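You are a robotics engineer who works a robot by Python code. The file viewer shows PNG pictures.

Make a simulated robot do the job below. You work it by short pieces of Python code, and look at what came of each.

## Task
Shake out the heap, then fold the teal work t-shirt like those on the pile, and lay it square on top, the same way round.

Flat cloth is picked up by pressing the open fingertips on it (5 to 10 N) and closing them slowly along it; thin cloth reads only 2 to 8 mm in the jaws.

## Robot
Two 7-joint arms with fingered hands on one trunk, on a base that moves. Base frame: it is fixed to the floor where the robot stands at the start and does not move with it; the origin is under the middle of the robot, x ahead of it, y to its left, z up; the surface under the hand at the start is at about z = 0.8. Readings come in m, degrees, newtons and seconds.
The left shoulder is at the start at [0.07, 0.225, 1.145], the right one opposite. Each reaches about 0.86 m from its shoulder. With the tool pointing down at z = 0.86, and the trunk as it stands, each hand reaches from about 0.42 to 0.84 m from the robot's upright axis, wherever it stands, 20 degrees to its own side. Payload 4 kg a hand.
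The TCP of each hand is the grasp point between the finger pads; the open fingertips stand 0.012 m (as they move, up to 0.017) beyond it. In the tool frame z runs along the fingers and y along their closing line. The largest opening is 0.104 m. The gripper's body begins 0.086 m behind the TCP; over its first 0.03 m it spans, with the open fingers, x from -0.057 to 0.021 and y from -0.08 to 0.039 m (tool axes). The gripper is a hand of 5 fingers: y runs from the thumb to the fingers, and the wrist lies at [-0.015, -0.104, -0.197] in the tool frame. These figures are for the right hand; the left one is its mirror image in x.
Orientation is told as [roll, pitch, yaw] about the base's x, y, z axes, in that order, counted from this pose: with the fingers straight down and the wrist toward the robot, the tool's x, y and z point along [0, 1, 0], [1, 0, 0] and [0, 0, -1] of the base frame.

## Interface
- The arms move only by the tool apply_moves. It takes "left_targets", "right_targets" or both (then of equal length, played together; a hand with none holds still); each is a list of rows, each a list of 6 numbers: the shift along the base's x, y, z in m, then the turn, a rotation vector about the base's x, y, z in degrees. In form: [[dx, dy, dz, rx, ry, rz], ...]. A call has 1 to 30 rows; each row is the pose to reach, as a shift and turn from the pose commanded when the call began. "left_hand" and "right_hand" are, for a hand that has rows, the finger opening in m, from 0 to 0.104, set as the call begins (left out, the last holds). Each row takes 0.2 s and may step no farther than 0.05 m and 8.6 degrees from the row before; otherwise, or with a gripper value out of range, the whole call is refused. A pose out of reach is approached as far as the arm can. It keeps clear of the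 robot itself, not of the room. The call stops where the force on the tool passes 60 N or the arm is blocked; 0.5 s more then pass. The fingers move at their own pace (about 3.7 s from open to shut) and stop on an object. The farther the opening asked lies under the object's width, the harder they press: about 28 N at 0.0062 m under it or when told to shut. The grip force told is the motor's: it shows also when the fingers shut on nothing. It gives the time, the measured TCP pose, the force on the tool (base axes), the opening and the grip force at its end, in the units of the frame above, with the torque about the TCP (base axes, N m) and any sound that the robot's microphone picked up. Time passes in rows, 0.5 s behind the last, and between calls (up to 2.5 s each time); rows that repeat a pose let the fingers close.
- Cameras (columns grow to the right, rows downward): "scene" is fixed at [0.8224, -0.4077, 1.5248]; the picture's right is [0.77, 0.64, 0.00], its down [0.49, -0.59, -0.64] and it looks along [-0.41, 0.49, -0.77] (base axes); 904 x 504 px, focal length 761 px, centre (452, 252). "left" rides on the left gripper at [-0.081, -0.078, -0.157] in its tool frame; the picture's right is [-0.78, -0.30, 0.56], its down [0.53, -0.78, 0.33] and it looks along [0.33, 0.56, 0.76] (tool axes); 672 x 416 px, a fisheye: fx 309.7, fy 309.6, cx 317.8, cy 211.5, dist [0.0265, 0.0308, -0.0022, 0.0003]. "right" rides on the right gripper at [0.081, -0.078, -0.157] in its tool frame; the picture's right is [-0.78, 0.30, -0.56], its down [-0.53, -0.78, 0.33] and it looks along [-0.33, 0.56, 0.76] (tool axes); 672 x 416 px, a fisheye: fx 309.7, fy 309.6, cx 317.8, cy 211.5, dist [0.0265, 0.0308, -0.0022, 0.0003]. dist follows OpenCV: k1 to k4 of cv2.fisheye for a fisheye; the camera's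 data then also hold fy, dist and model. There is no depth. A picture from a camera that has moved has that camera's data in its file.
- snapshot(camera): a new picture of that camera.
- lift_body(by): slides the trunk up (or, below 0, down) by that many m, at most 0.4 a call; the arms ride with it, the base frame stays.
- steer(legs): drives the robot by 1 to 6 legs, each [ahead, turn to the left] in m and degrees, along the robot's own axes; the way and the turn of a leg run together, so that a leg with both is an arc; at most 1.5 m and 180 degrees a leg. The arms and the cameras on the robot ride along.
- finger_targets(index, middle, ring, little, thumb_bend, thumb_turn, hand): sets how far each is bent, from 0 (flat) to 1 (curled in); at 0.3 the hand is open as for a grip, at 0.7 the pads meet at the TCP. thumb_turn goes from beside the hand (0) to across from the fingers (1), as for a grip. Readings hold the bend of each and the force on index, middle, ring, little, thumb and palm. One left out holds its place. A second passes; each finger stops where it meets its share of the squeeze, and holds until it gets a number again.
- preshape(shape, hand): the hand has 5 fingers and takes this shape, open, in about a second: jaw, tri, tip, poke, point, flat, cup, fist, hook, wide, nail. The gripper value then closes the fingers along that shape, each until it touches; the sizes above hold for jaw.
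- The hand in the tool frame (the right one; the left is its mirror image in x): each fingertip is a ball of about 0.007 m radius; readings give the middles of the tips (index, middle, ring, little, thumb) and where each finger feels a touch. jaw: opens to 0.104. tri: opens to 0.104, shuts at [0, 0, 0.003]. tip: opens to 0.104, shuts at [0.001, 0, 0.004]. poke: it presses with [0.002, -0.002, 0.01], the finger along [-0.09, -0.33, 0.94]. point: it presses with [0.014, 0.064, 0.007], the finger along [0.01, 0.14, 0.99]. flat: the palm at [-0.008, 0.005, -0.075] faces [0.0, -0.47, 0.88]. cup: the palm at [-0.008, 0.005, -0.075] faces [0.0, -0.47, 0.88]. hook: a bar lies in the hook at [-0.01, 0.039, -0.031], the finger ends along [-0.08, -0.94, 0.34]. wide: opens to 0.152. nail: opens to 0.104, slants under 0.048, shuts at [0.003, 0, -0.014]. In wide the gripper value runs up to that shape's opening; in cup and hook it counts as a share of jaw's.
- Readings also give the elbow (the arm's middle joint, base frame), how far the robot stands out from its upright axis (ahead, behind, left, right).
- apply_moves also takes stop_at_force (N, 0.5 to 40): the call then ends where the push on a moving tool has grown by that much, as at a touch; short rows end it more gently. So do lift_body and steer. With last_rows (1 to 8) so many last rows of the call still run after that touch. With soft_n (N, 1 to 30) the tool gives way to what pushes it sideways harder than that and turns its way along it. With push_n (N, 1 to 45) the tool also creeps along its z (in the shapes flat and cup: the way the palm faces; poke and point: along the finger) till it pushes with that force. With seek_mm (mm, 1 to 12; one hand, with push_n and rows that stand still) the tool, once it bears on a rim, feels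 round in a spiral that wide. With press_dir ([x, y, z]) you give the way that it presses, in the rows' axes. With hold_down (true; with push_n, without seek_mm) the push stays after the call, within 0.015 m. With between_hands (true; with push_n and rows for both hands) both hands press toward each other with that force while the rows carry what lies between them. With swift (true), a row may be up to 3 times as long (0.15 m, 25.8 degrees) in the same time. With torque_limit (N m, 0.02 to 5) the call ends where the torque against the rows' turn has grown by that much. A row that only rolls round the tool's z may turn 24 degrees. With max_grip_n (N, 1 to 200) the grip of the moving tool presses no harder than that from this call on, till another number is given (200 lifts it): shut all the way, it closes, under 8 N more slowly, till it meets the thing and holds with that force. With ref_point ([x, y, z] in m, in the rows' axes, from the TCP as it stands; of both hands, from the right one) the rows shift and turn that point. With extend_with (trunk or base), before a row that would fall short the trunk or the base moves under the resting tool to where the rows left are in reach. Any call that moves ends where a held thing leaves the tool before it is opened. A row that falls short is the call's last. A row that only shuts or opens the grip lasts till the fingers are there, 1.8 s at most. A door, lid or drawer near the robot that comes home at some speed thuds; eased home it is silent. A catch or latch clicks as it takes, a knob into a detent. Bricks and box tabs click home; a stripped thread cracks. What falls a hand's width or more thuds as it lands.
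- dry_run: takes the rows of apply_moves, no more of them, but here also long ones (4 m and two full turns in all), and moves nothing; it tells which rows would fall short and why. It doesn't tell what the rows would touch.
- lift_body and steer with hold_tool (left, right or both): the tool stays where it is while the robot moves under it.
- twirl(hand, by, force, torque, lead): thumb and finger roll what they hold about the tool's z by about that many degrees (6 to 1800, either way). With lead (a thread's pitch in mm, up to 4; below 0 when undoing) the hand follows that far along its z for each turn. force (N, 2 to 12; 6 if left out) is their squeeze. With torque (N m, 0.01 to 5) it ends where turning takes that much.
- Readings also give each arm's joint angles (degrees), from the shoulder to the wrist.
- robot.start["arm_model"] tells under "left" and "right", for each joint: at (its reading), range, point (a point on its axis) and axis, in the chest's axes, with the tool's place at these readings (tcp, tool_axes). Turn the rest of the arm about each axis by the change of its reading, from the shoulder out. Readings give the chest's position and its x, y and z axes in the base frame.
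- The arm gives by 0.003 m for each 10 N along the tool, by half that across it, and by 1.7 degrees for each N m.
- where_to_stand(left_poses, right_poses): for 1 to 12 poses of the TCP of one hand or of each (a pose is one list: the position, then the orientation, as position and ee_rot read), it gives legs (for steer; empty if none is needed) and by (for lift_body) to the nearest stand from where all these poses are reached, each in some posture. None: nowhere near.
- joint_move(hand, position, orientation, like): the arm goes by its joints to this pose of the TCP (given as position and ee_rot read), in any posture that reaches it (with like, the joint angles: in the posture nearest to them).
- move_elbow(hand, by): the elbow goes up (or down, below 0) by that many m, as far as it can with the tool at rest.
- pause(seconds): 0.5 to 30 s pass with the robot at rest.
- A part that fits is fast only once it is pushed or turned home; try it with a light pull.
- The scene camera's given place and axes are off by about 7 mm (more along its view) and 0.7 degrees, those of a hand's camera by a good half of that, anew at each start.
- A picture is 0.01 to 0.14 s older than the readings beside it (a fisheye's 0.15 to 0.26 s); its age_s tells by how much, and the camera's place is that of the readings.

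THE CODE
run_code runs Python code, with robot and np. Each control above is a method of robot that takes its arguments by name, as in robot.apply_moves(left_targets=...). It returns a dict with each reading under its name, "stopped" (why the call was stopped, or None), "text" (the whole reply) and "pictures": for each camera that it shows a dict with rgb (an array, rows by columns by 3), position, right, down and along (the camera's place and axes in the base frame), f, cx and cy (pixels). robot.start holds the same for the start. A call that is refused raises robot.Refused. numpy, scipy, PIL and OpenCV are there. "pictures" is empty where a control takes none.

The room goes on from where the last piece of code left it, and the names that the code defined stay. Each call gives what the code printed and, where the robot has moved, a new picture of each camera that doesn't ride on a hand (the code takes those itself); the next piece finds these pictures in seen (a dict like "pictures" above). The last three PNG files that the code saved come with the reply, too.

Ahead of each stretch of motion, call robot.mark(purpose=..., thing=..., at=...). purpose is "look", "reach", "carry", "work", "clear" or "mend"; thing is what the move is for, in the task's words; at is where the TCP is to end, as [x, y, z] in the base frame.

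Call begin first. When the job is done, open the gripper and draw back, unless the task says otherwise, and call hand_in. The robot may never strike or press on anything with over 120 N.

Request:
begin()

```text
The code runs in /workdir/runs/start0.
time: 0.0
left_position: [0.5141, 0.107, 1.048]
left_ee_rot: [0.1, 0.1, 0.0]
left_contact_force: [0.0, 0.0, 0.0]
left_wrist_torque: [0.0, 0.0, 0.0]
left_grip_width: 0.1036
left_grip_force: 0.0
left_shape: jaw
left_bend: [0.3, 0.3, 0.3, 0.3, 0.3, 0.97]
left_finger forces: [0.0, 0.1, 0.0, 0.0, 0.1, 0.1]
left_fingertips: [[-0.0061, 0.0589, 0.0033], [0.0113, 0.0595, 0.0039], [0.0281, 0.0604, -0.0002], [0.0426, 0.0572, -0.0188], [-0.0003, -0.0591, 0.0026]]
left_joint angles: [92.4, 38.0, -73.6, 117.0, 63.5, -96.4, 73.5]
left_elbow: [0.341, 0.413, 1.162]
right_position: [0.5567, -0.2854, 1.0655]
right_ee_rot: [-0.1, 0.1, 0.0]
right_contact_force: [0.0, 0.0, 0.0]
right_wrist_torque: [0.0, 0.0, 0.0]
right_grip_width: 0.1036
right_grip_force: 0.1
right_shape: jaw
right_bend: [0.3, 0.3, 0.3, 0.3, 0.3, 0.97]
right_finger forces: [0.0, 0.0, 0.1, 0.1, 0.0, 0.0]
right_fingertips: [[0.0059, 0.058, 0.0028], [-0.0111, 0.0596, 0.0043], [-0.0279, 0.0588, 0.0008], [-0.0432, 0.0571, -0.0187], [-0.0002, -0.059, 0.0023]]
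right_joint angles: [76.0, 56.6, -49.7, 108.4, -115.7, 93.0, -138.5]
right_elbow: [0.262, -0.492, 1.111]
trunk travel left (down, up): [-0.64, 0.3]
robot x, y, heading: [-0.0014, -0.0007, 0.1]
stands out: [0.63, 0.27, 0.48, 0.57]
chest position: [0.0002, -0.0001, 1.1449]
chest axes: [[1.0, 0.0, -0.0002], [0.0, 1.0, 0.0001], [0.0002, -0.0001, 1.0]]
at 0 s; pictures: scene
```

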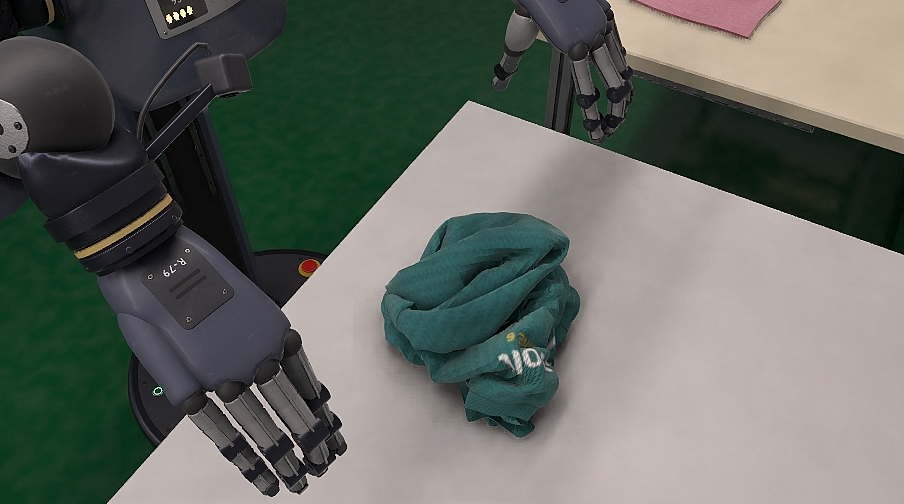

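```python
from PIL import Image
import cv2, json
print(robot.start.keys())
print(robot.start['arm_model'])
def save(p,name,s=1):
    im=Image.fromarray(p['rgb'])
    if s!=1: im=im.resize((int(im.width*s),int(im.height*s)),Image.LANCZOS)
    im.save(name)
P={}
for c in ['left','right','scene']:
    r=robot.snapshot(camera=c)
    p=r['pictures'][c]
    P[c]=p
    print(c,{k:v for k,v in p.items() if k!='rgb'})
    save(p,c+'.png',2)
```

```text
dict_keys(['stopped', 'text', 'time', 'left_position', 'left_ee_rot', 'left_contact_force', 'left_wrist_torque', 'left_grip_width', 'left_grip_force', 'left_shape', 'left_bend', 'left_finger forces', 'left_fingertips', 'left_joint angles', 'left_elbow', 'right_position', 'right_ee_rot', 'right_contact_force', 'right_wrist_torque', 'right_grip_width', 'right_grip_force', 'right_shape', 'right_bend', 'right_finger forces', 'right_fingertips', 'right_joint angles', 'right_elbow', 'trunk travel left (down, up)', 'robot x, y, heading', 'stands out', 'chest position', 'chest axes', 'pictures', 'arm_model'])
{'left': {'at': [92.43, 38.01, -73.61, 116.96, 63.45, -96.45, 73.5], 'range': [[-66.0, 170.0], [-23.0, 147.0], [-147.0, 147.0], [2.0, 144.0], [-164.0, 164.0], [-115.0, 115.0], [-172.0, 172.0]], 'point': [[0.0698, 0.1551, 0.0001], [0.0698, 0.2251, 0.0001], [0.1477, 0.286, 0.0034], [0.3411, 0.4132, 0.0173], [0.3761, 0.3228, 0.0463], [0.4096, 0.1219, 0.1008], [0.4426, 0.1219, 0.0568]], 'axis': [[0.0, -1.0, 0.0001], [-0.0425, 0.0001, 0.9991], [-0.7872, -0.6158, -0.0335], [0.2144, -0.2223, -0.9511], [-0.1586, 0.9529, -0.2585], [-0.7664, -0.2838, -0.5763], [-0.6008, -0.0009, 0.7994]], 'slides': [False, False, False, False, False, False, False], 'tcp': [0.5138, 0.1071, -0.0966], 'tool_axes': [[-0.0004, 1.0, 0.0009], [1.0, 0.0004, -0.0013],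 [-0.0013, 0.0009, -1.0]]}, 'right': {'at': [76.0, 56.63, -49.75, 108.42, -115.73, 92.99, -138.51], 'range': [[-66.0, 170.0], [-23.0, 147.0], [-147.0, 147.0], [2.0, 144.0], [-164.0, 164.0], [-115.0, 115.0], [-172.0, 172.0]], 'point': [[0.0698, -0.1549, 0.0001], [0.0698, -0.2249, 0.0001], [0.1226, -0.3076, -0.0131], [0.2614, -0.4921, -0.0343], [0.3326, -0.4396, 0.0148], [0.452, -0.3, 0.1183], [0.4851, -0.3001, 0.0743]], 'axis': [[0.0, -1.0, 0.0001], [-0.2417, -0.0001, -0.9704], [0.5337, -0.8352, -0.1329], [-0.3392, -0.3554, 0.871], [0.5663, 0.6622, 0.4907], [-0.5295, 0.7485, -0.3992], [0.6012, -0.0008, -0.7991]], 'slides': [False, False, False, False, False, False, False], 'tcp': [0.5563, -0.2852, -0.079], 'tool_axes': [[-0.0002, 1.0, -0.0012], [1.0, 0.0002, -0.0007], [-0.0007, -0.0012, -1.0]]}}
left {'position': array([0.4369, 0.0252, 1.2039]), 'right': array([-0.297 , -0.7759, -0.5567]), 'down': array([-0.7774,  0.5349, -0.3309]), 'along': array([ 0.5545,  0.3345, -0.762 ]), 'f': 309.7, 'cx': 317.8, 'cy': 211.5, 'fy': 309.6, 'dist': array([ 0.0265,  0.0308, -0.0022,  0.0003]), 'model': 'fisheye', 'age_s': 0.199}
right {'position': array([ 0.4799, -0.2045,  1.223 ]), 'right': array([ 0.2965, -0.7752,  0.5579]), 'down': array([-0.7771, -0.5353, -0.331 ]), 'along': array([ 0.5552, -0.3354, -0.7611]), 'f': 309.7, 'cx': 317.8, 'cy': 211.5, 'fy': 309.6, 'dist': array([ 0.0265,  0.0308, -0.0022,  0.0003]), 'model': 'fisheye', 'age_s': 0.237}
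scene {'position': array([ 0.8224, -0.4077,  1.5248]), 'right': array([0.7664, 0.6424, 0.    ]), 'down': array([ 0.4928, -0.5879, -0.6414]), 'along': array([-0.4121,  0.4916, -0.7672]), 'f': 761.2, 'cx': 452.0, 'cy': 252.0, 'age_s': 0.028}
at 0 s; pictures: left.png, right.png, scene.png
```

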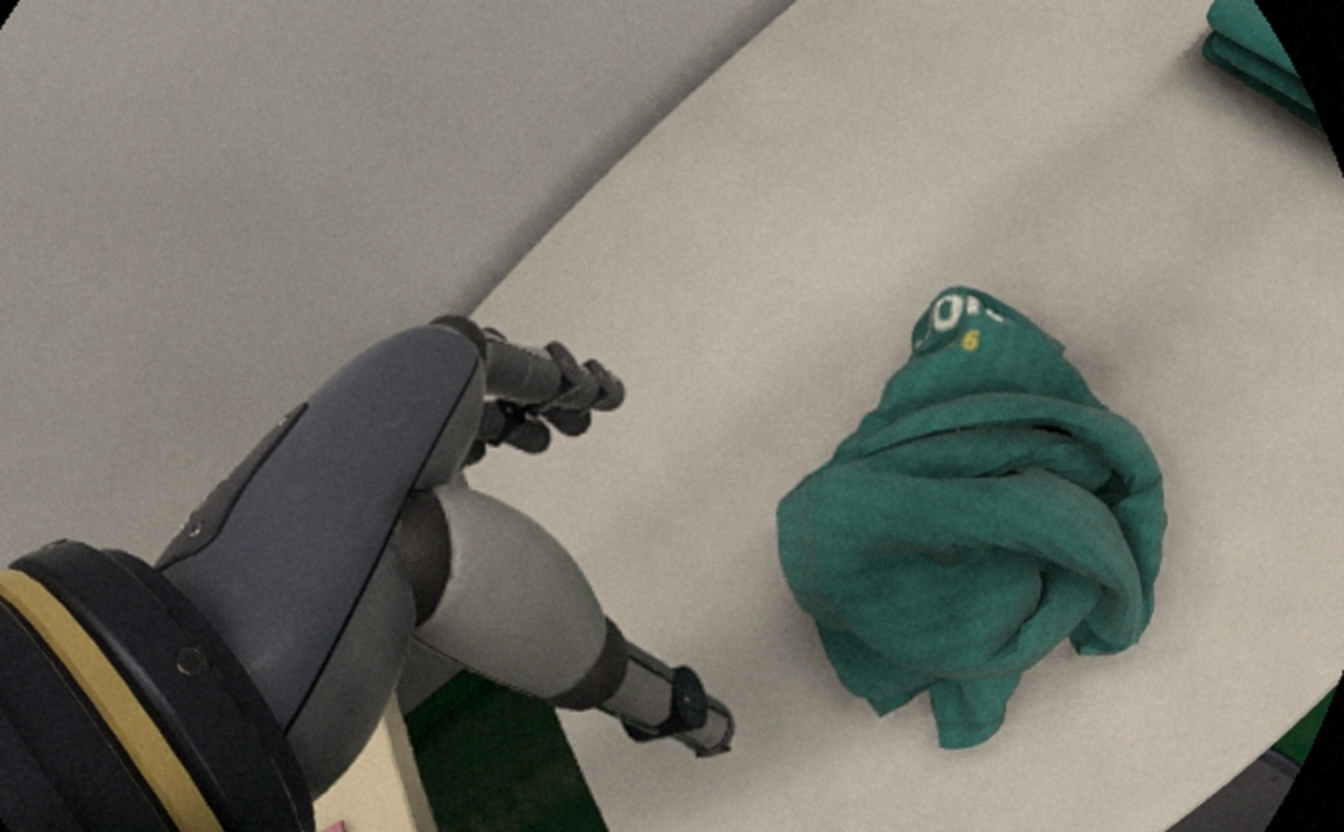

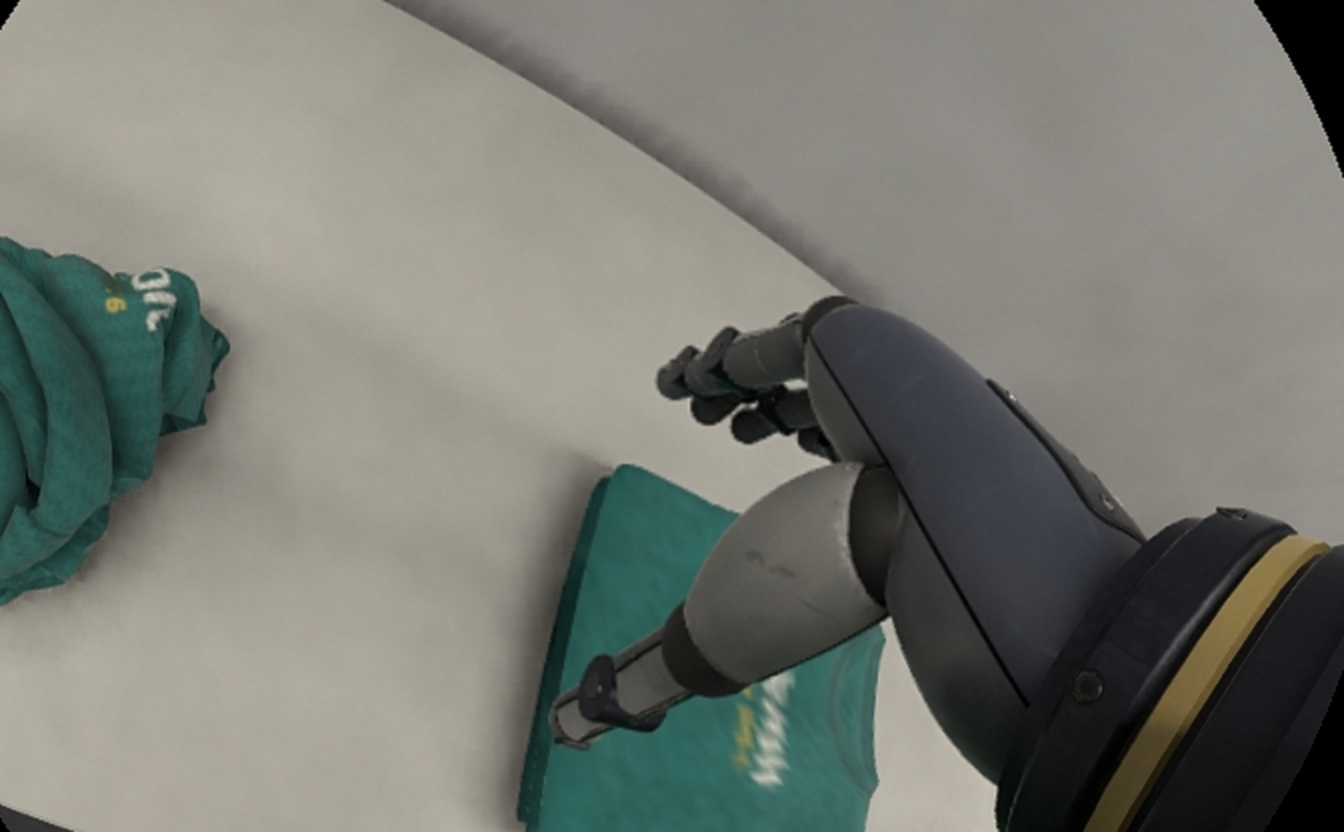

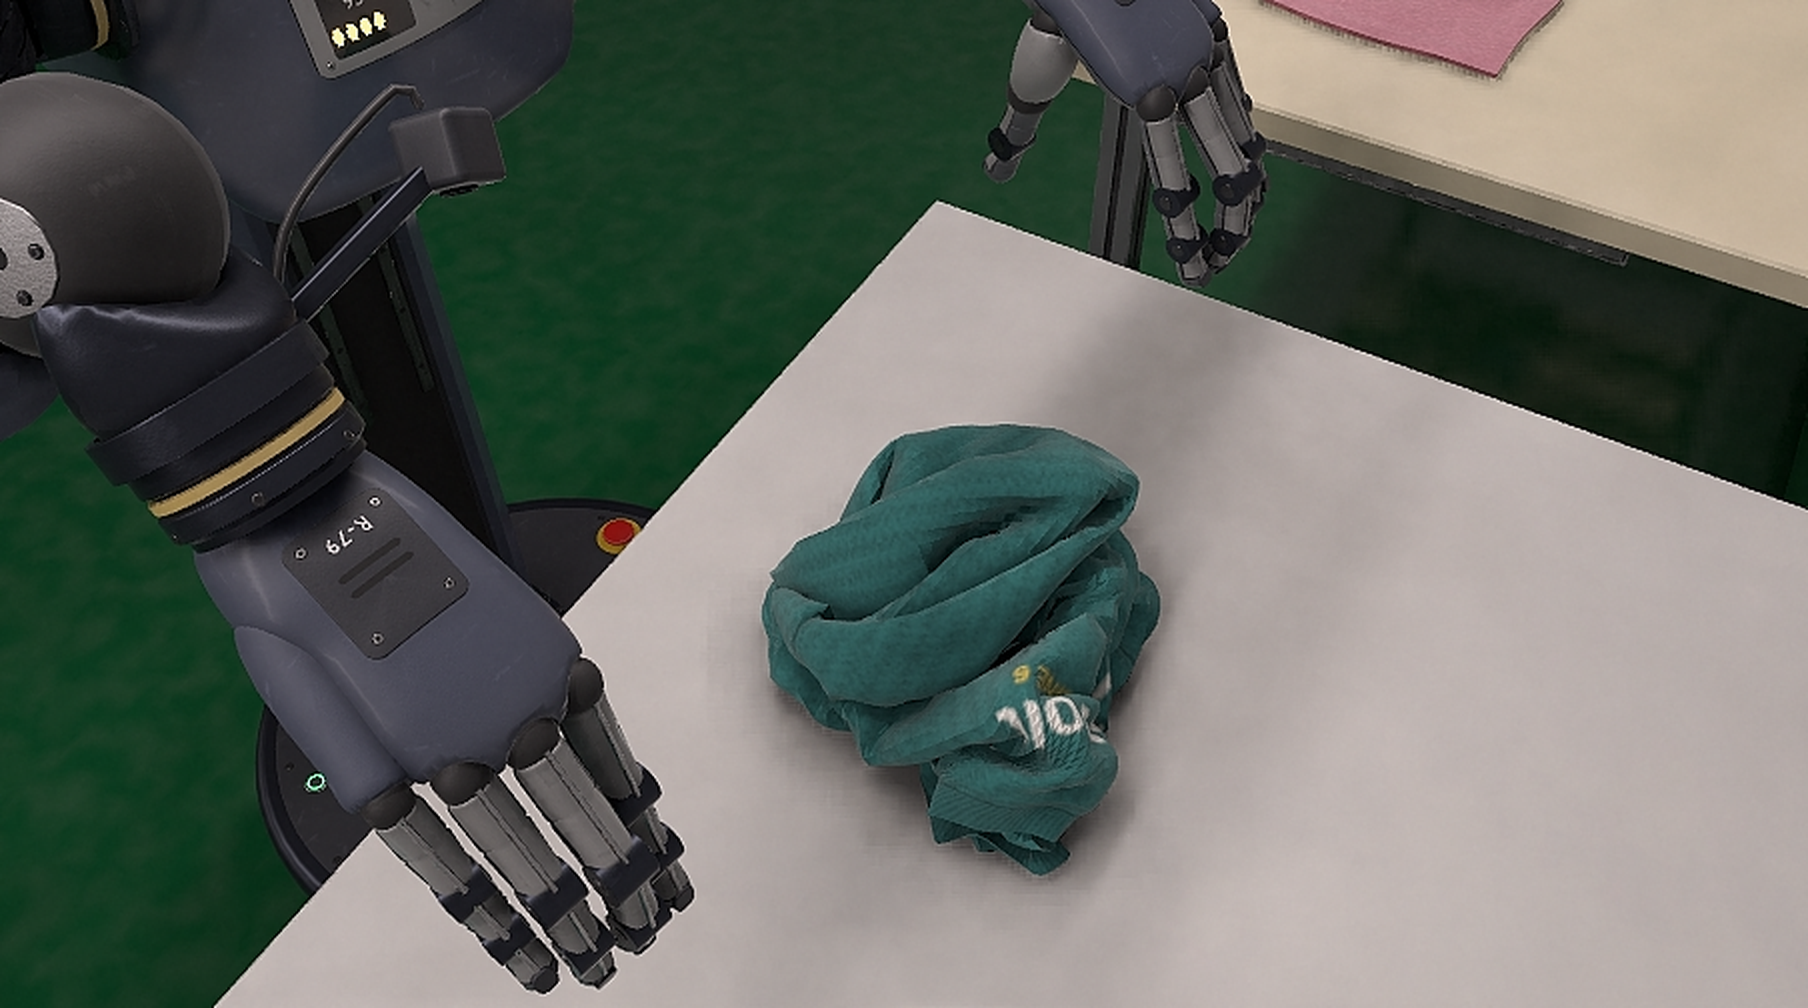

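```python
from PIL import ImageDraw
from scipy.spatial.transform import Rotation as Rot
def proj(p,X):
    X=np.asarray(X,float)
    d=X-np.array(p['position'])
    x=d@np.array(p['right']); y=d@np.array(p['down']); z=d@np.array(p['along'])
    if p.get('model')=='fisheye':
        r=np.hypot(x,y); th=np.arctan2(r,z); k=p['dist']
        thd=th*(1+k[0]*th**2+k[1]*th**4+k[2]*th**6+k[3]*th**8)
        s=thd/np.maximum(r,1e-9)
        u=p['cx']+p['f']*x*s; v=p['cy']+p['fy']*y*s
        bad=th>1.5
    else:
        u=p['cx']+p['f']*x/z; v=p['cy']+p['f']*y/z; bad=z<=0
    u=np.where(bad,-1000,u); v=np.where(bad,-1000,v)
    return np.stack([u,v],-1)
def ray(p,u,v):
    if p.get('model')=='fisheye':
        a=(u-p['cx'])/p['f']; b=(v-p['cy'])/p['fy']; thd=np.hypot(a,b); k=p['dist']; th=thd
        for i in range(30):
            th=th-(th*(1+k[0]*th**2+k[1]*th**4+k[2]*th**6+k[3]*th**8)-thd)/(1+3*k[0]*th**2+5*k[1]*th**4+7*k[2]*th**6+9*k[3]*th**8)
        s=np.sin(th)/max(thd,1e-9)
        d=a*s*np.array(p['right'])+b*s*np.array(p['down'])+np.cos(th)*np.array(p['along'])
    else:
        d=(u-p['cx'])/p['f']*np.array(p['right'])+(v-p['cy'])/p['f']*np.array(p['down'])+np.array(p['along'])
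    return d/np.linalg.norm(d)
def hit(p,u,v,z=0.8):
    d=ray(p,u,v); o=np.array(p['position']); return o+d*(z-o[2])/d[2]
def tri(obs):
    A=np.zeros((3,3)); b=np.zeros(3)
    for p,u,v in obs:
        d=ray(p,u,v); M=np.eye(3)-np.outer(d,d); A+=M; b+=M@np.array(p['position'])
    X=np.linalg.solve(A,b)
    return X,[float(np.linalg.norm(np.cross(X-np.array(p['position']),ray(p,u,v)))) for p,u,v in obs]
def ortho(p,name=None,z=0.8,xr=(0.2,1.1),yr=(-0.9,0.5),ppm=1000,grid=0.1):
    W=int(round((yr[1]-yr[0])*ppm)); H=int(round((xr[1]-xr[0])*ppm))
    yy=yr[1]-np.arange(W)/ppm; xx=xr[1]-np.arange(H)/ppm
    Y,X=np.meshgrid(yy,xx)
    uv=proj(p,np.stack([X,Y,np.full_like(X,z)],-1)).astype(np.float32)
    o=cv2.remap(p['rgb'],uv[...,0],uv[...,1],cv2.INTER_CUBIC)
    if name is None: return o
    im=Image.fromarray(o); d=ImageDraw.Draw(im,'RGBA')
    for x in np.arange(np.ceil(xr[0]/grid)*grid,xr[1]+1e-6,grid):
        r=(xr[1]-x)*ppm; d.line([(0,r),(W,r)],fill=(255,255,0,70)); d.text((2,r-11),'%.2f'%x,fill=(255,0,0,255))
    for y in np.arange(np.ceil(yr[0]/grid)*grid,yr[1]+1e-6,grid):
        c=(yr[1]-y)*ppm; d.line([(c,0),(c,H)],fill=(255,255,0,70)); d.text((c+2,2),'%.2f'%y,fill=(255,0,0,255))
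    im.save(name); return o
P0=dict(P)
for c in P: ortho(P[c],'o_'+c+'.png')
```

```text
at 0 s; pictures: o_left.png, o_right.png, o_scene.png
```

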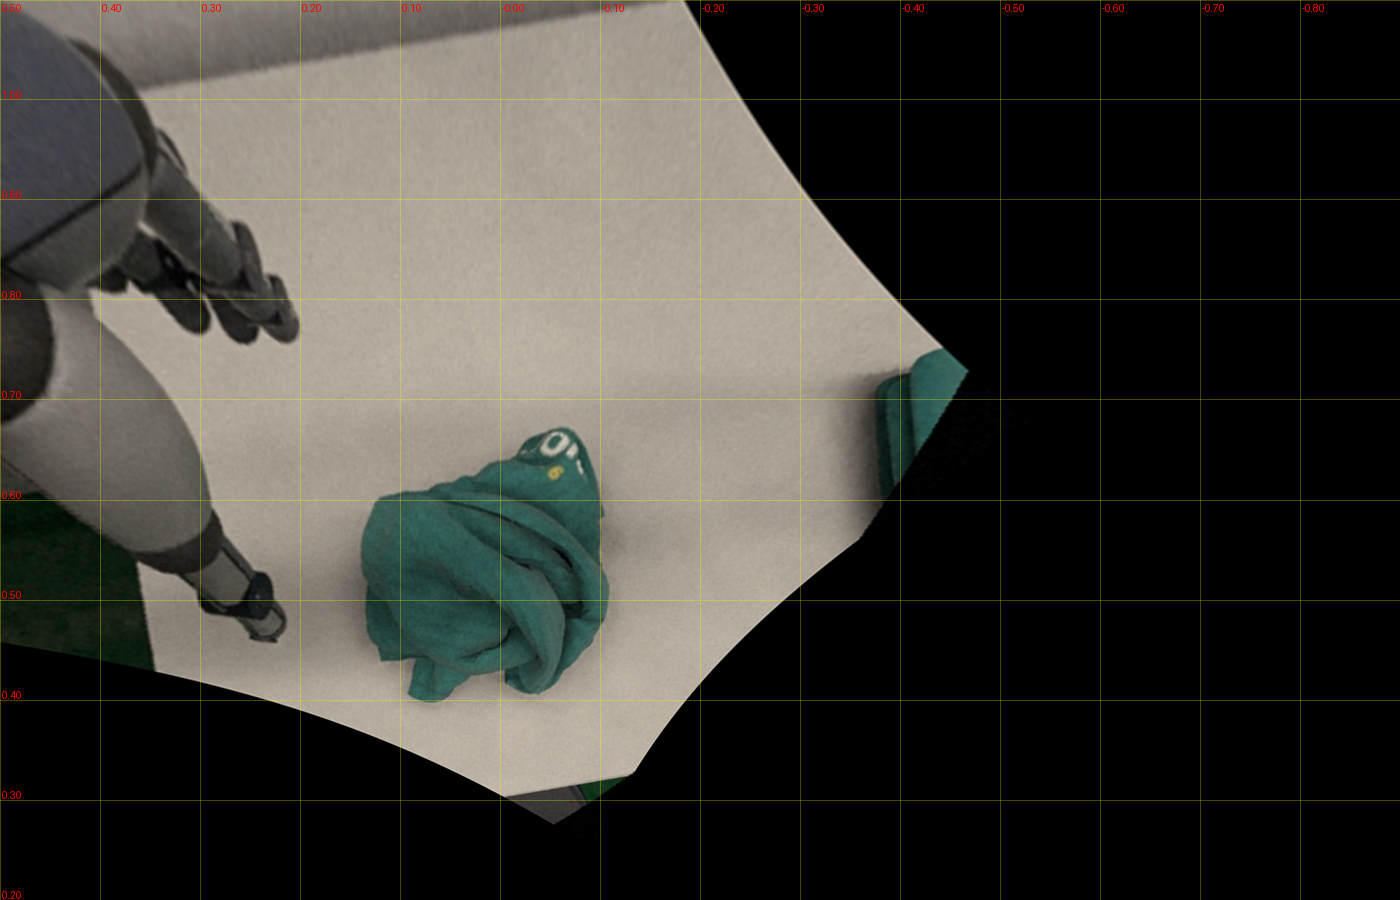

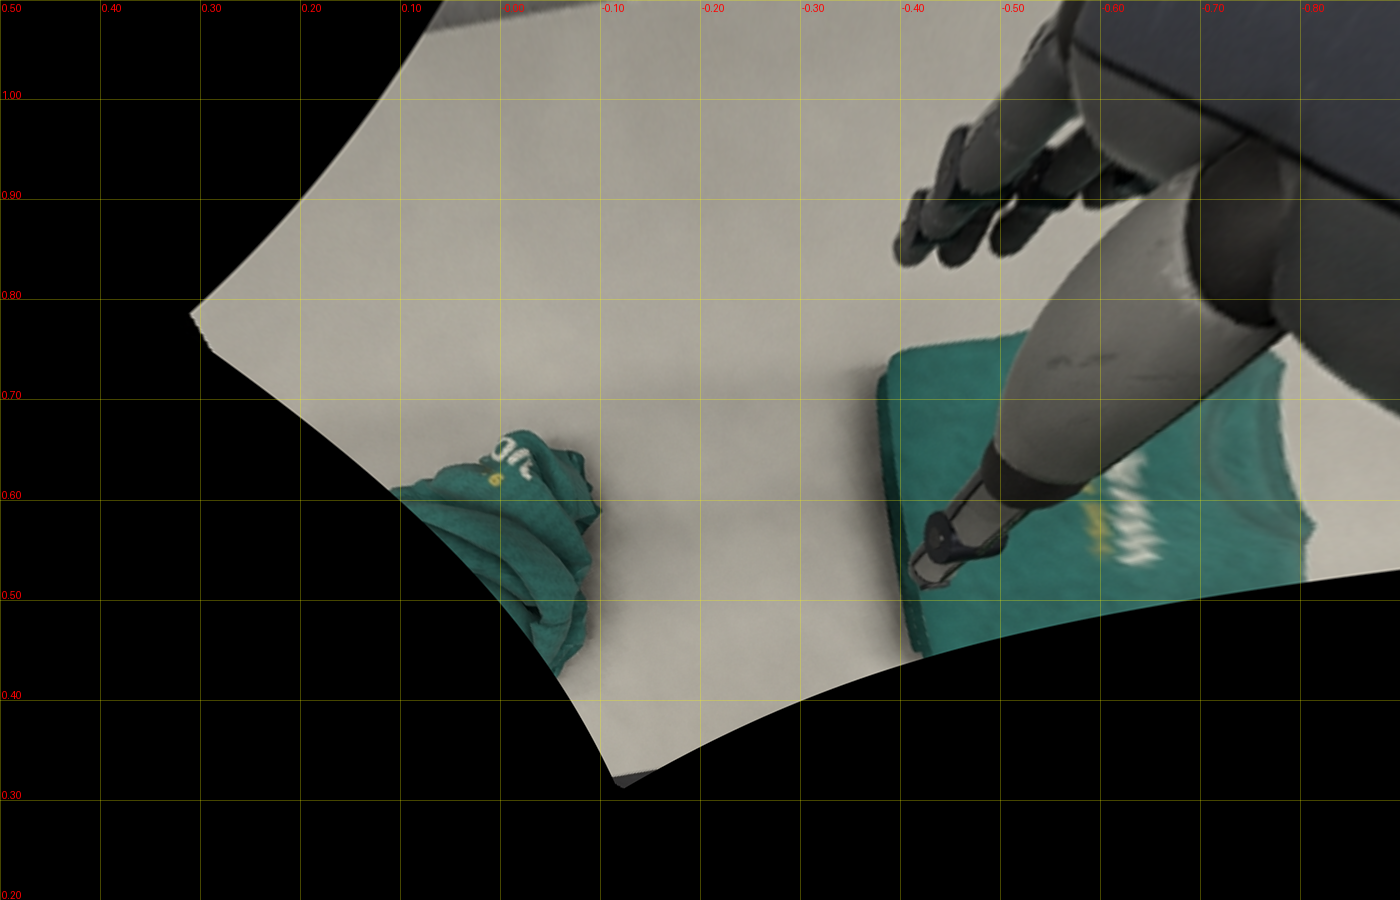

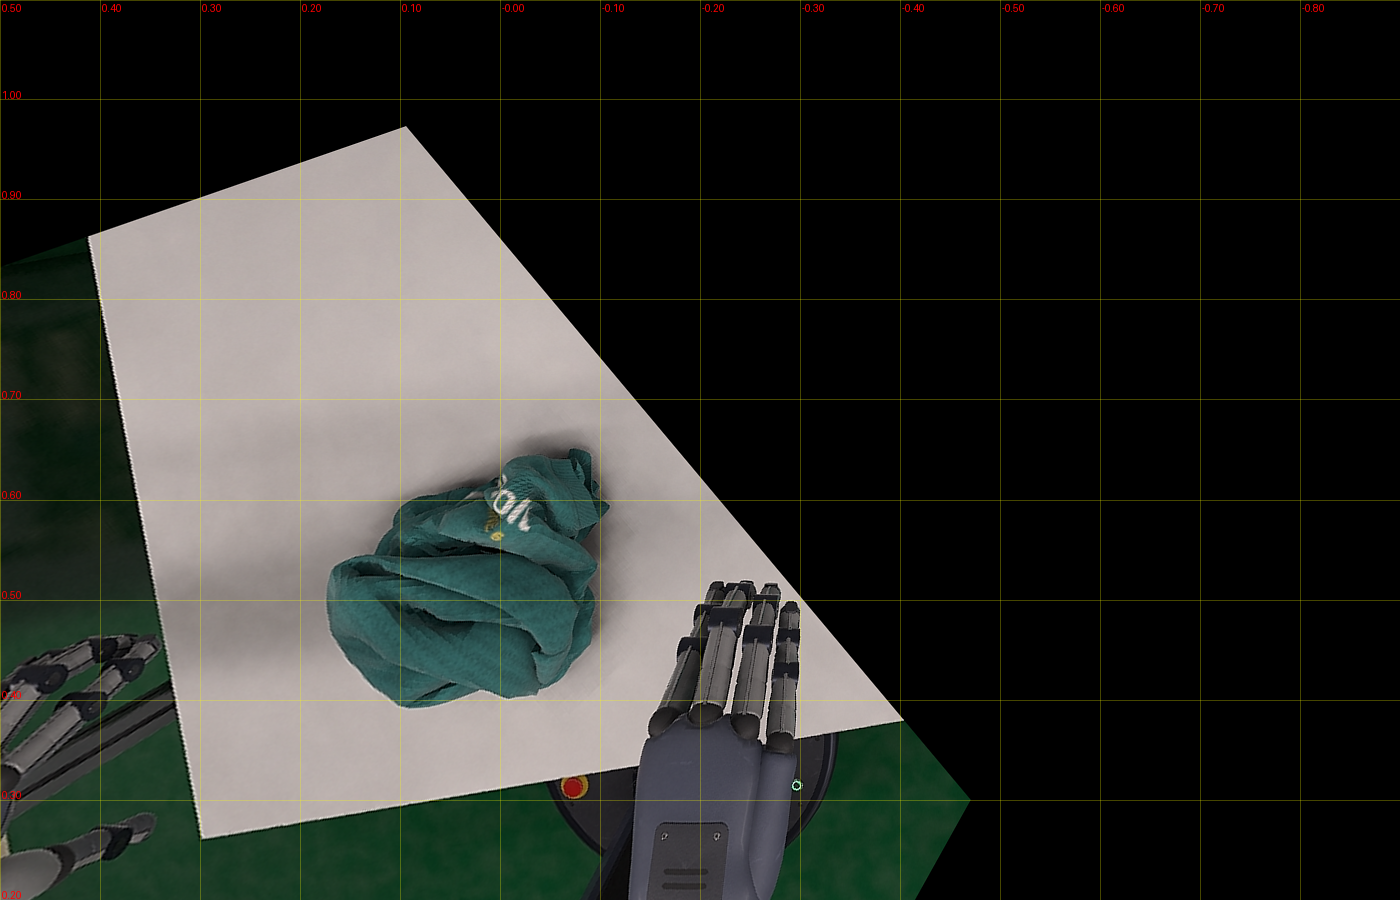

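```python
def crop(p,box,name,s=5,gamma=0.7,ticks=20):
    a=p['rgb'][box[1]:box[3],box[0]:box[2]].astype(float)/255
    a=(a**gamma*255).astype(np.uint8)
    im=Image.fromarray(a).resize((int(a.shape[1]*s),int(a.shape[0]*s)),Image.BICUBIC)
    d=ImageDraw.Draw(im,'RGBA')
    if ticks:
        for u in range((box[0]//ticks+1)*ticks,box[2],ticks):
            c=(u-box[0]+0.5)*s; d.line([(c,0),(c,8)],fill=(255,0,0,255)); d.text((c+2,8),str(u),fill=(255,0,0,255))
        for v in range((box[1]//ticks+1)*ticks,box[3],ticks):
            c=(v-box[1]+0.5)*s; d.line([(0,c),(8,c)],fill=(255,0,0,255)); d.text((10,c-5),str(v),fill=(255,0,0,255))
    im.save(name)
def avg(c,n=6):
    ps=[robot.snapshot(camera=c)['pictures'][c] for i in range(n)]
    p=dict(ps[-1]); p['rgb']=np.mean([q['rgb'].astype(float) for q in ps],0).round().astype(np.uint8); return p
for c in P: P[c]=avg(c)
P0=dict(P)
crop(P['scene'],(365,195,600,450),'a.png',5)
crop(P['right'],(230,210,470,416),'b.png',5)
crop(P['left'],(370,0,672,390),'c.png',3.2)
print(robot.snapshot(camera='scene')['text'])
```

```text
taken
at 0 s; pictures: a.png, b.png, c.png
```

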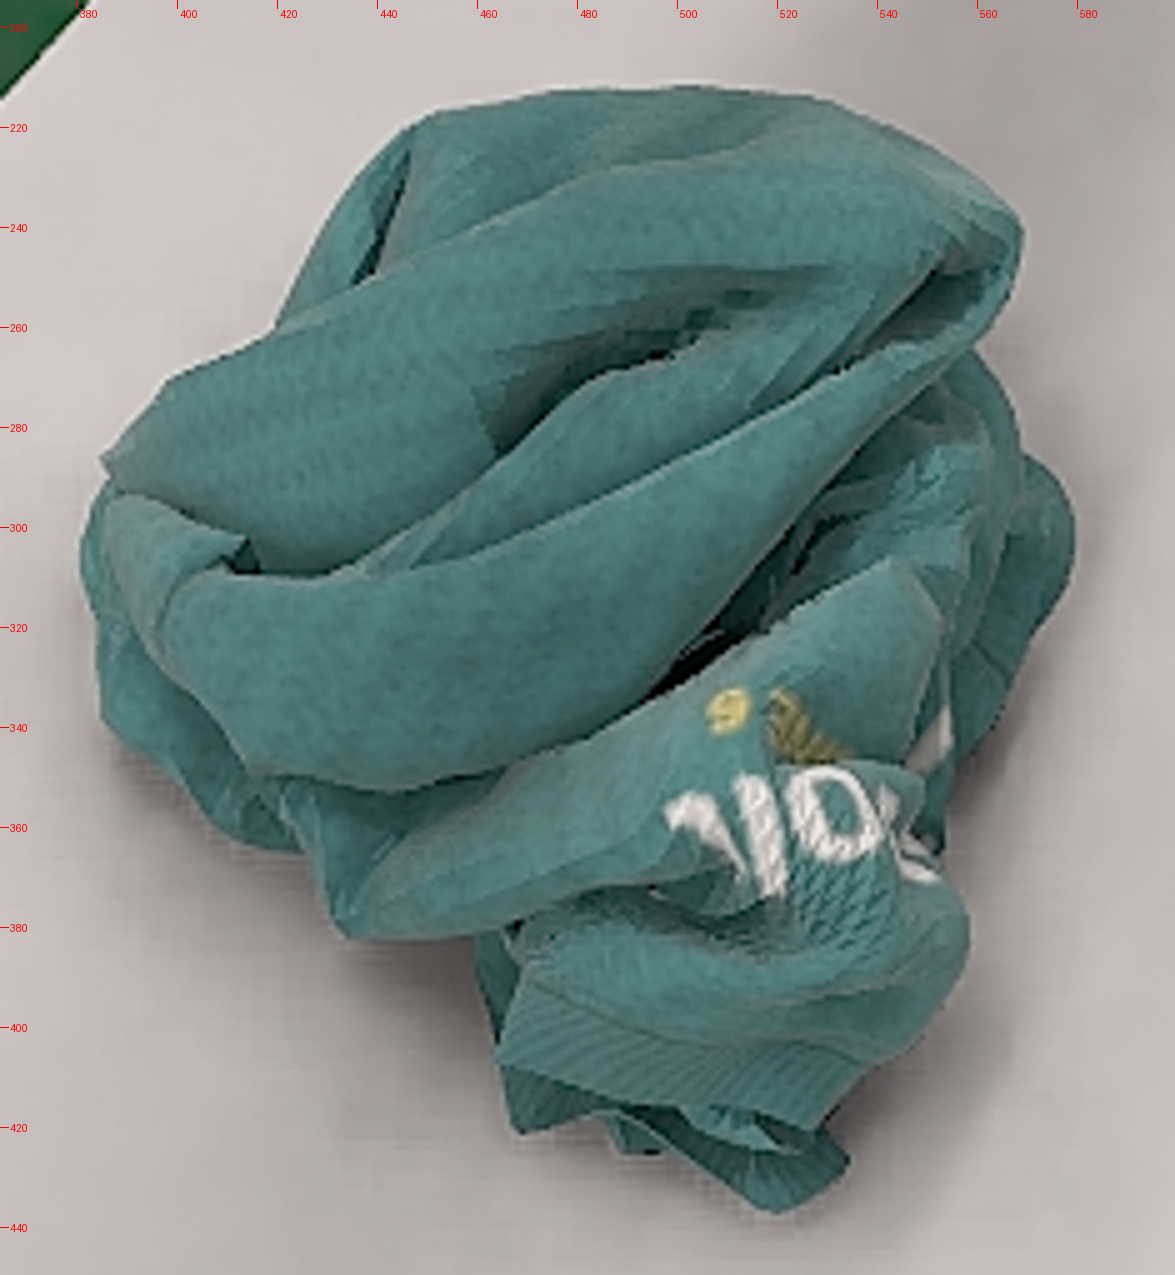

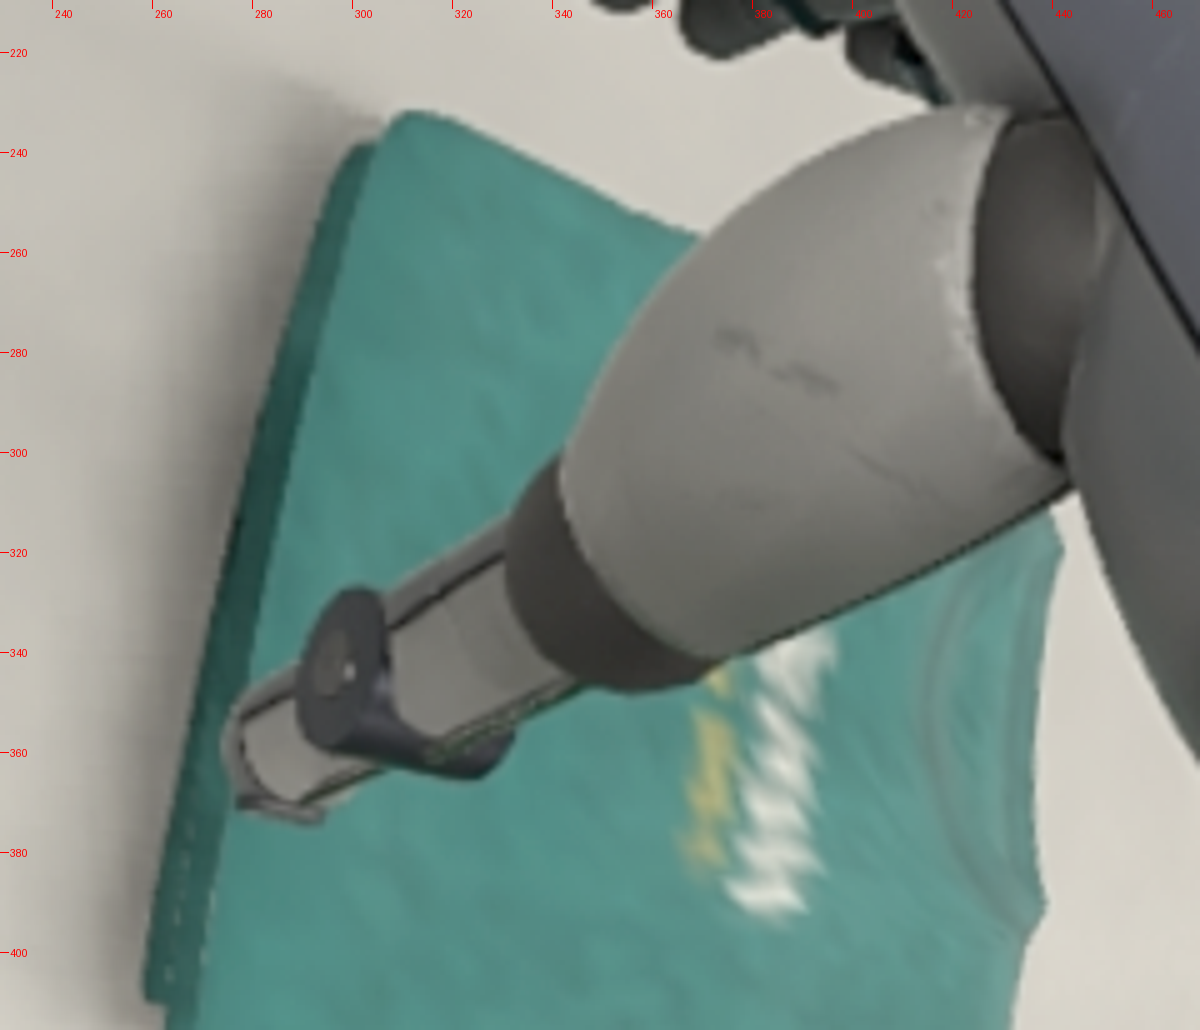

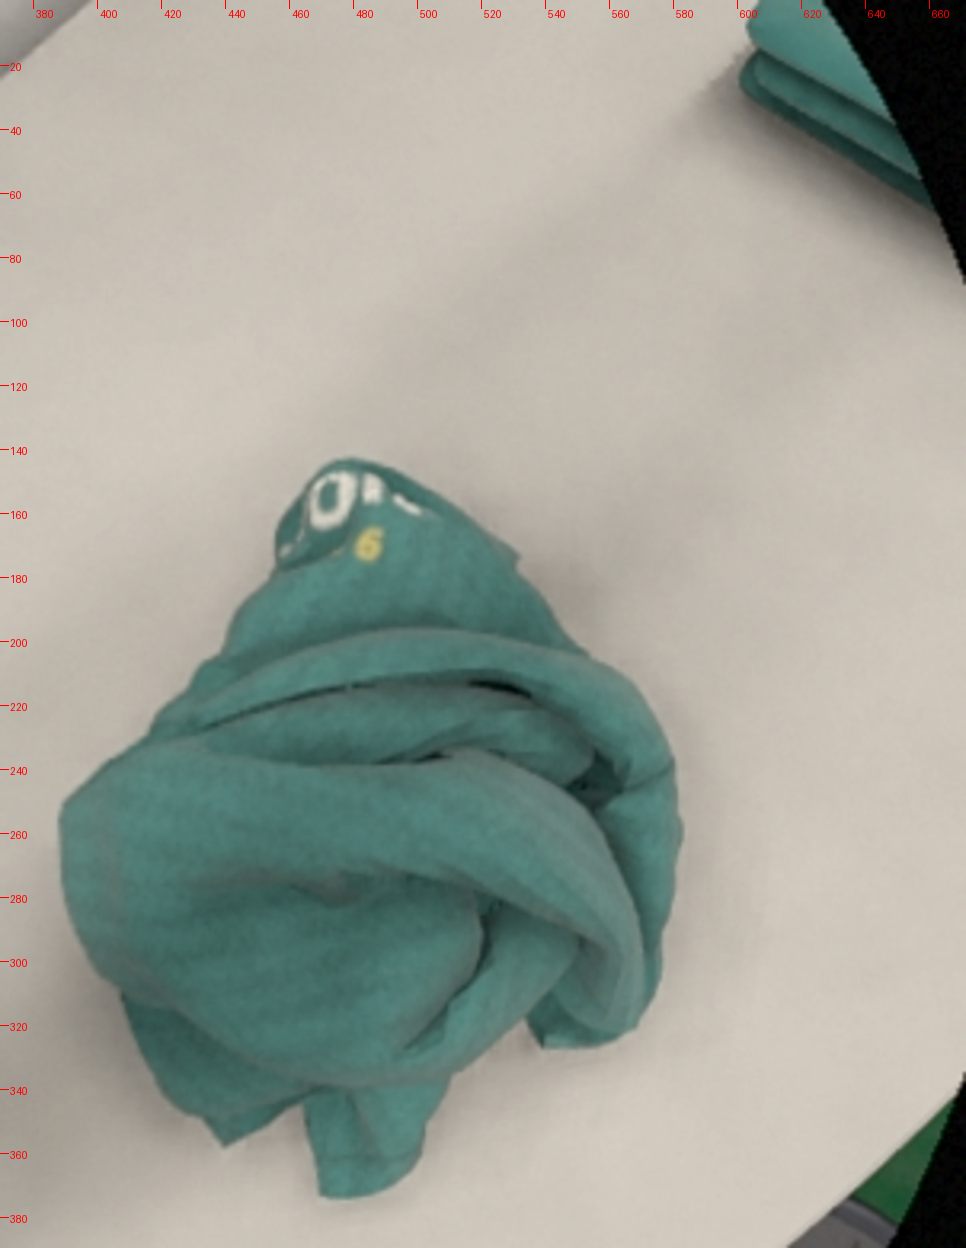

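```python
np.set_printoptions(precision=3,suppress=True,linewidth=160)
S,L,R_=P0['scene'],P0['left'],P0['right']
crop(R_,(0,105,135,310),'a.png',6)
print('6',tri([(S,510,336.5),(L,485,169.5),(R_,58,152.5)]))
print('O',tri([(S,531,357),(L,473.5,155),(R_,76,140)]))
print('pile top corner',tri([(L,604,8),(R_,309,232)]))
print('pile bottom corner',tri([(L,601,24),(R_,298,240)]))
AM=robot.start['arm_model']
R0=np.array([[0,1,0],[1,0,0],[0,0,-1.]]).T
def fk(h,q,full=False):
    m=AM[h]; Rm=np.eye(3); t=np.zeros(3); pts=[]; axs=[]
    for i in range(7):
        a=np.array(m['axis'][i]); a/=np.linalg.norm(a); p=np.array(m['point'][i])
        pts.append(Rm@p+t); axs.append(Rm@a)
        Ri=Rot.from_rotvec(a*np.radians(q[i]-m['at'][i])).as_matrix()
        t=Rm@(p-Ri@p)+t; Rm=Rm@Ri
    pos=Rm@np.array(m['tcp'])+t; Rt=Rm@np.array(m['tool_axes']).T
    return (pos,Rt,np.array(pts),np.array(axs)) if full else (pos,Rt)
def rpy(r,p,y): return Rot.from_euler('xyz',[r,p,y],degrees=True).as_matrix()@R0
def ik(h,pos,Rt,q0,it=100):
    q=np.array(q0,float); rg=np.array(AM[h]['range'])
    for k in range(it):
        p,Rr,pts,axs=fk(h,q,True)
        e=np.r_[pos-p,0.3*Rot.from_matrix(Rt@Rr.T).as_rotvec()]
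        if np.linalg.norm(e)<3e-4: break
        J=np.vstack([np.cross(axs,p-pts).T,0.3*axs.T])
        dq=J.T@np.linalg.solve(J@J.T+1e-3*np.eye(6),e)
        fix=((q<=rg[:,0]+2.01)&(dq<0))|((q>=rg[:,1]-2.01)&(dq>0))
        if fix.any():
            J[:,fix]=0; dq=J.T@np.linalg.solve(J@J.T+1e-3*np.eye(6),e)
        dq=np.degrees(dq); dq*=min(1,15/max(abs(dq).max(),1e-9))
        q=np.clip(q+dq,rg[:,0]+2,rg[:,1]-2)
    return q,np.linalg.norm(e)
for h,sg in (('left',1),('right',-1)):
    print(h)
    for yaw in (-90,-60,-30,0,30,60,90):
        out=[]
        for x in (0.3,0.4,0.5,0.6,0.7,0.8):
            q,e=ik(h,np.array([x,sg*0.2,0.81-1.145]),rpy(0,0,yaw),AM[h]['at'])
            out.append('%.3f'%e)
        q,e=ik(h,np.array([0.55,sg*0.2,0.81-1.145]),rpy(0,0,yaw),AM[h]['at'])
        print(yaw,out,q.round())
print(robot.dry_run(right_targets=[[0.05,0.2,-0.2,0,0,0]]))
```

```text
6 (array([ 0.592, -0.039,  0.879]), [0.0023063815679626176, 0.0016004966192479557, 0.003317235834198645])
O (array([ 0.62 , -0.041,  0.871]), [0.0020188869737916668, 0.0017500213461971539, 0.0032120075047264917])
pile top corner (array([ 0.709, -0.368,  0.848]), [0.0030119029523926677, 0.0030119029523926395])
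pile bottom corner (array([ 0.71 , -0.371,  0.812]), [0.0003373515124624661, 0.0003373515124627595])
left
-90 ['0.000', '0.000', '0.000', '0.000', '0.019', '0.100'] [ 67.  46. -78.  79. 110. -65. -68.]
-60 ['0.000', '0.000', '0.000', '0.000', '0.000', '0.059'] [ 68.  54. -84.  94.  93. -45. -28.]
-30 ['0.037', '0.000', '0.000', '0.000', '0.000', '0.018'] [ 68.  56. -86. 105.  57. -45.  28.]
0 ['0.059', '0.000', '0.000', '0.000', '0.000', '0.000'] [ 67.  51. -87. 110.  37. -65.  70.]
30 ['0.041', '0.000', '0.000', '0.000', '0.000', '0.008'] [ 69.  42. -89. 107.  35. -88.  99.]
60 ['0.011', '0.000', '0.000', '0.000', '0.000', '0.039'] [  69.   33.  -87.   98.   41. -105.  123.]
90 ['0.068', '0.019', '0.000', '0.000', '0.002', '0.083'] [  76.   26.  -93.   84.   59. -112.  148.]
right
-90 ['0.000', '0.000', '0.000', '0.000', '0.002', '0.083'] [  74.   26.  -92.   84. -122.  112.  -32.]
-60 ['0.005', '0.000', '0.000', '0.000', '0.000', '0.039'] [  55.   30.  -68.   98. -153.  113.  -69.]
-30 ['0.042', '0.000', '0.000', '0.000', '0.000', '0.008'] [  53.   40.  -69.  107. -154.   94.  -92.]
0 ['0.060', '0.000', '0.000', '0.000', '0.000', '0.000'] [  50.   48.  -65.  110. -147.   72. -120.]
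30 ['0.037', '0.000', '0.000', '0.000', '0.015', '0.067'] [  49.   53.  -62.  105. -126.   55. -160.]
60 ['0.000', '0.003', '0.028', '0.063', '0.104', '0.079'] [ 109.   42. -145.  104. -100.    9. -170.]
90 ['0.065', '0.085', '0.111', '0.175', '0.147', '0.133'] [ 105.   40. -145.  106. -109.    4. -170.]
{'stopped': None, 'text': 'every row is in reach\nright fingertips at the last pose, as now bent (base frame): [[0.664, -0.079, 0.863], [0.665, -0.096, 0.862], [0.665, -0.113, 0.866], [0.664, -0.128, 0.885], [0.547, -0.085, 0.864]]', 'every row is in reach': '', 'right fingertips at the last pose, as now bent (base frame)': [[0.664, -0.079, 0.863], [0.665, -0.096, 0.862], [0.665, -0.113, 0.866], [0.664, -0.128, 0.885], [0.547, -0.085, 0.864]], 'pictures': {}}
at 0 s; pictures: scene, a.png
```

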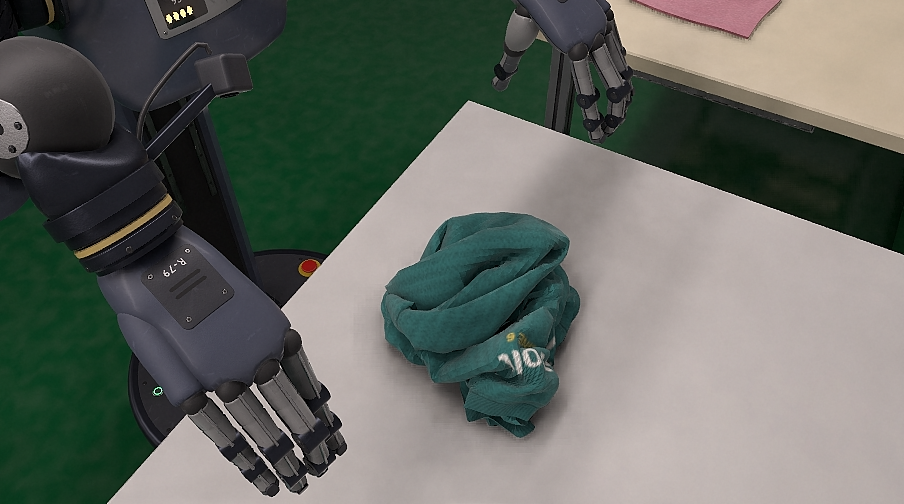

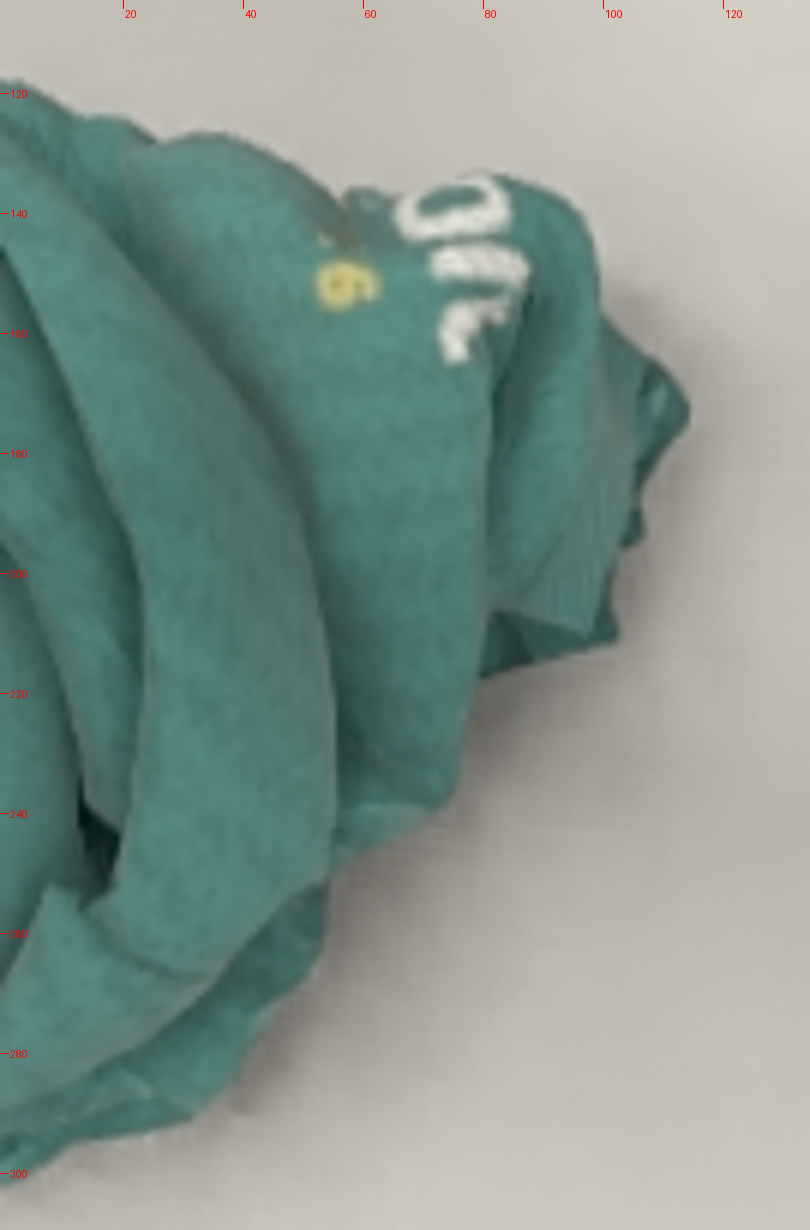

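```python
a=hit(S,469.5,100.5); b=hit(S,108,503); c=hit(S,903,253.5)
print(a,b,c, np.degrees(np.arctan2(*(a-b)[[1,0]])), np.degrees(np.arctan2(*(c-a)[[1,0]])))
TH=np.radians(9.9)
U=np.array([np.cos(TH),np.sin(TH),0]); W=np.array([-np.sin(TH),np.cos(TH),0]); Z=np.array([0,0,1.])
def T(u,w,z): return u*U+w*W+z*Z
def toT(X): X=np.asarray(X); return np.stack([X@U,X@W,X@Z],-1)
print(toT(a),toT(b),toT(c))
def orthoT(p,name=None,z=0.8,ur=(0.2,1.1),wr=(-0.95,0.35),ppm=1000,grid=0.1,gamma=0.75,pts=None):
    Wd=int(round((wr[1]-wr[0])*ppm)); H=int(round((ur[1]-ur[0])*ppm))
    ww=wr[1]-np.arange(Wd)/ppm; uu=ur[1]-np.arange(H)/ppm
    Wg,Ug=np.meshgrid(ww,uu)
    X=Ug[...,None]*U+Wg[...,None]*W+z*Z
    uv=proj(p,X).astype(np.float32)
    o=cv2.remap(p['rgb'],uv[...,0],uv[...,1],cv2.INTER_CUBIC)
    o=((o/255.)**gamma*255).astype(np.uint8)
    if name is None: return o
    gridim(o,ur,wr,ppm,grid,pts).save(name); return o
def gridim(o,ur,wr,ppm,grid=0.1,pts=None):
    im=Image.fromarray(o); d=ImageDraw.Draw(im,'RGBA'); Wd,H=im.size
    for x in np.arange(np.ceil(ur[0]/grid)*grid,ur[1]+1e-6,grid):
        r=(ur[1]-x)*ppm; d.line([(0,r),(Wd,r)],fill=(255,255,0,50)); d.text((2,r-11),'%.2f'%x,fill=(255,0,0,255))
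    for y in np.arange(np.ceil(wr[0]/grid)*grid,wr[1]+1e-6,grid):
        c=(wr[1]-y)*ppm; d.line([(c,0),(c,H)],fill=(255,255,0,50)); d.text((c+2,2),'%.2f'%y,fill=(255,0,0,255))
    for q in (pts or []):
        r=(ur[1]-q[0])*ppm; c=(wr[1]-q[1])*ppm; d.ellipse([c-4,r-4,c+4,r+4],outline=(255,0,0,255))
    return im
orthoT(R_,'a.png',z=0.848,ur=(0.3,0.75),wr=(-0.9,-0.4),ppm=2000,grid=0.05)
for n,o in dict(c1=[(S,464,406),(R_,97,209)],c2=[(S,468,421),(R_,102,211)],c3=[(S,520,436),(R_,114,173)],c4=[(S,527,420),(R_,106,172)],c5=[(S,434,382),(R_,74,238)],c6=[(S,490,424),(R_,106,194)],c7=[(S,470,391),(R_,84,206)]).items(): print(n,tri(o))
```

```text
[0.264 0.299 0.8  ] [ 0.381 -0.402  0.8  ] [0.863 0.414 0.8  ] 99.46598538576431 10.880090673129965
[0.312 0.249 0.8  ] [ 0.306 -0.462  0.8  ] [0.921 0.259 0.8  ]
c1 (array([ 0.584, -0.1  ,  0.811]), [0.0031825755712288416, 0.0031825755712287505])
c2 (array([ 0.591, -0.101,  0.789]), [0.003193067734300365, 0.003193067734300388])
c3 (array([ 0.645, -0.083,  0.795]), [0.0027159138266259603, 0.002715913826626006])
c4 (array([ 0.64 , -0.069,  0.798]), [0.0015107389234852507, 0.0015107389234851215])
c5 (array([ 0.538, -0.095,  0.802]), [0.003016077720587392, 0.003016077720587518])
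c6 (array([ 0.613, -0.092,  0.795]), [0.0025095318983373222, 0.002509531898337404])
c7 (array([ 0.578, -0.083,  0.812]), [0.002558701022438374, 0.002558701022438499])
at 0 s; pictures: a.png
```

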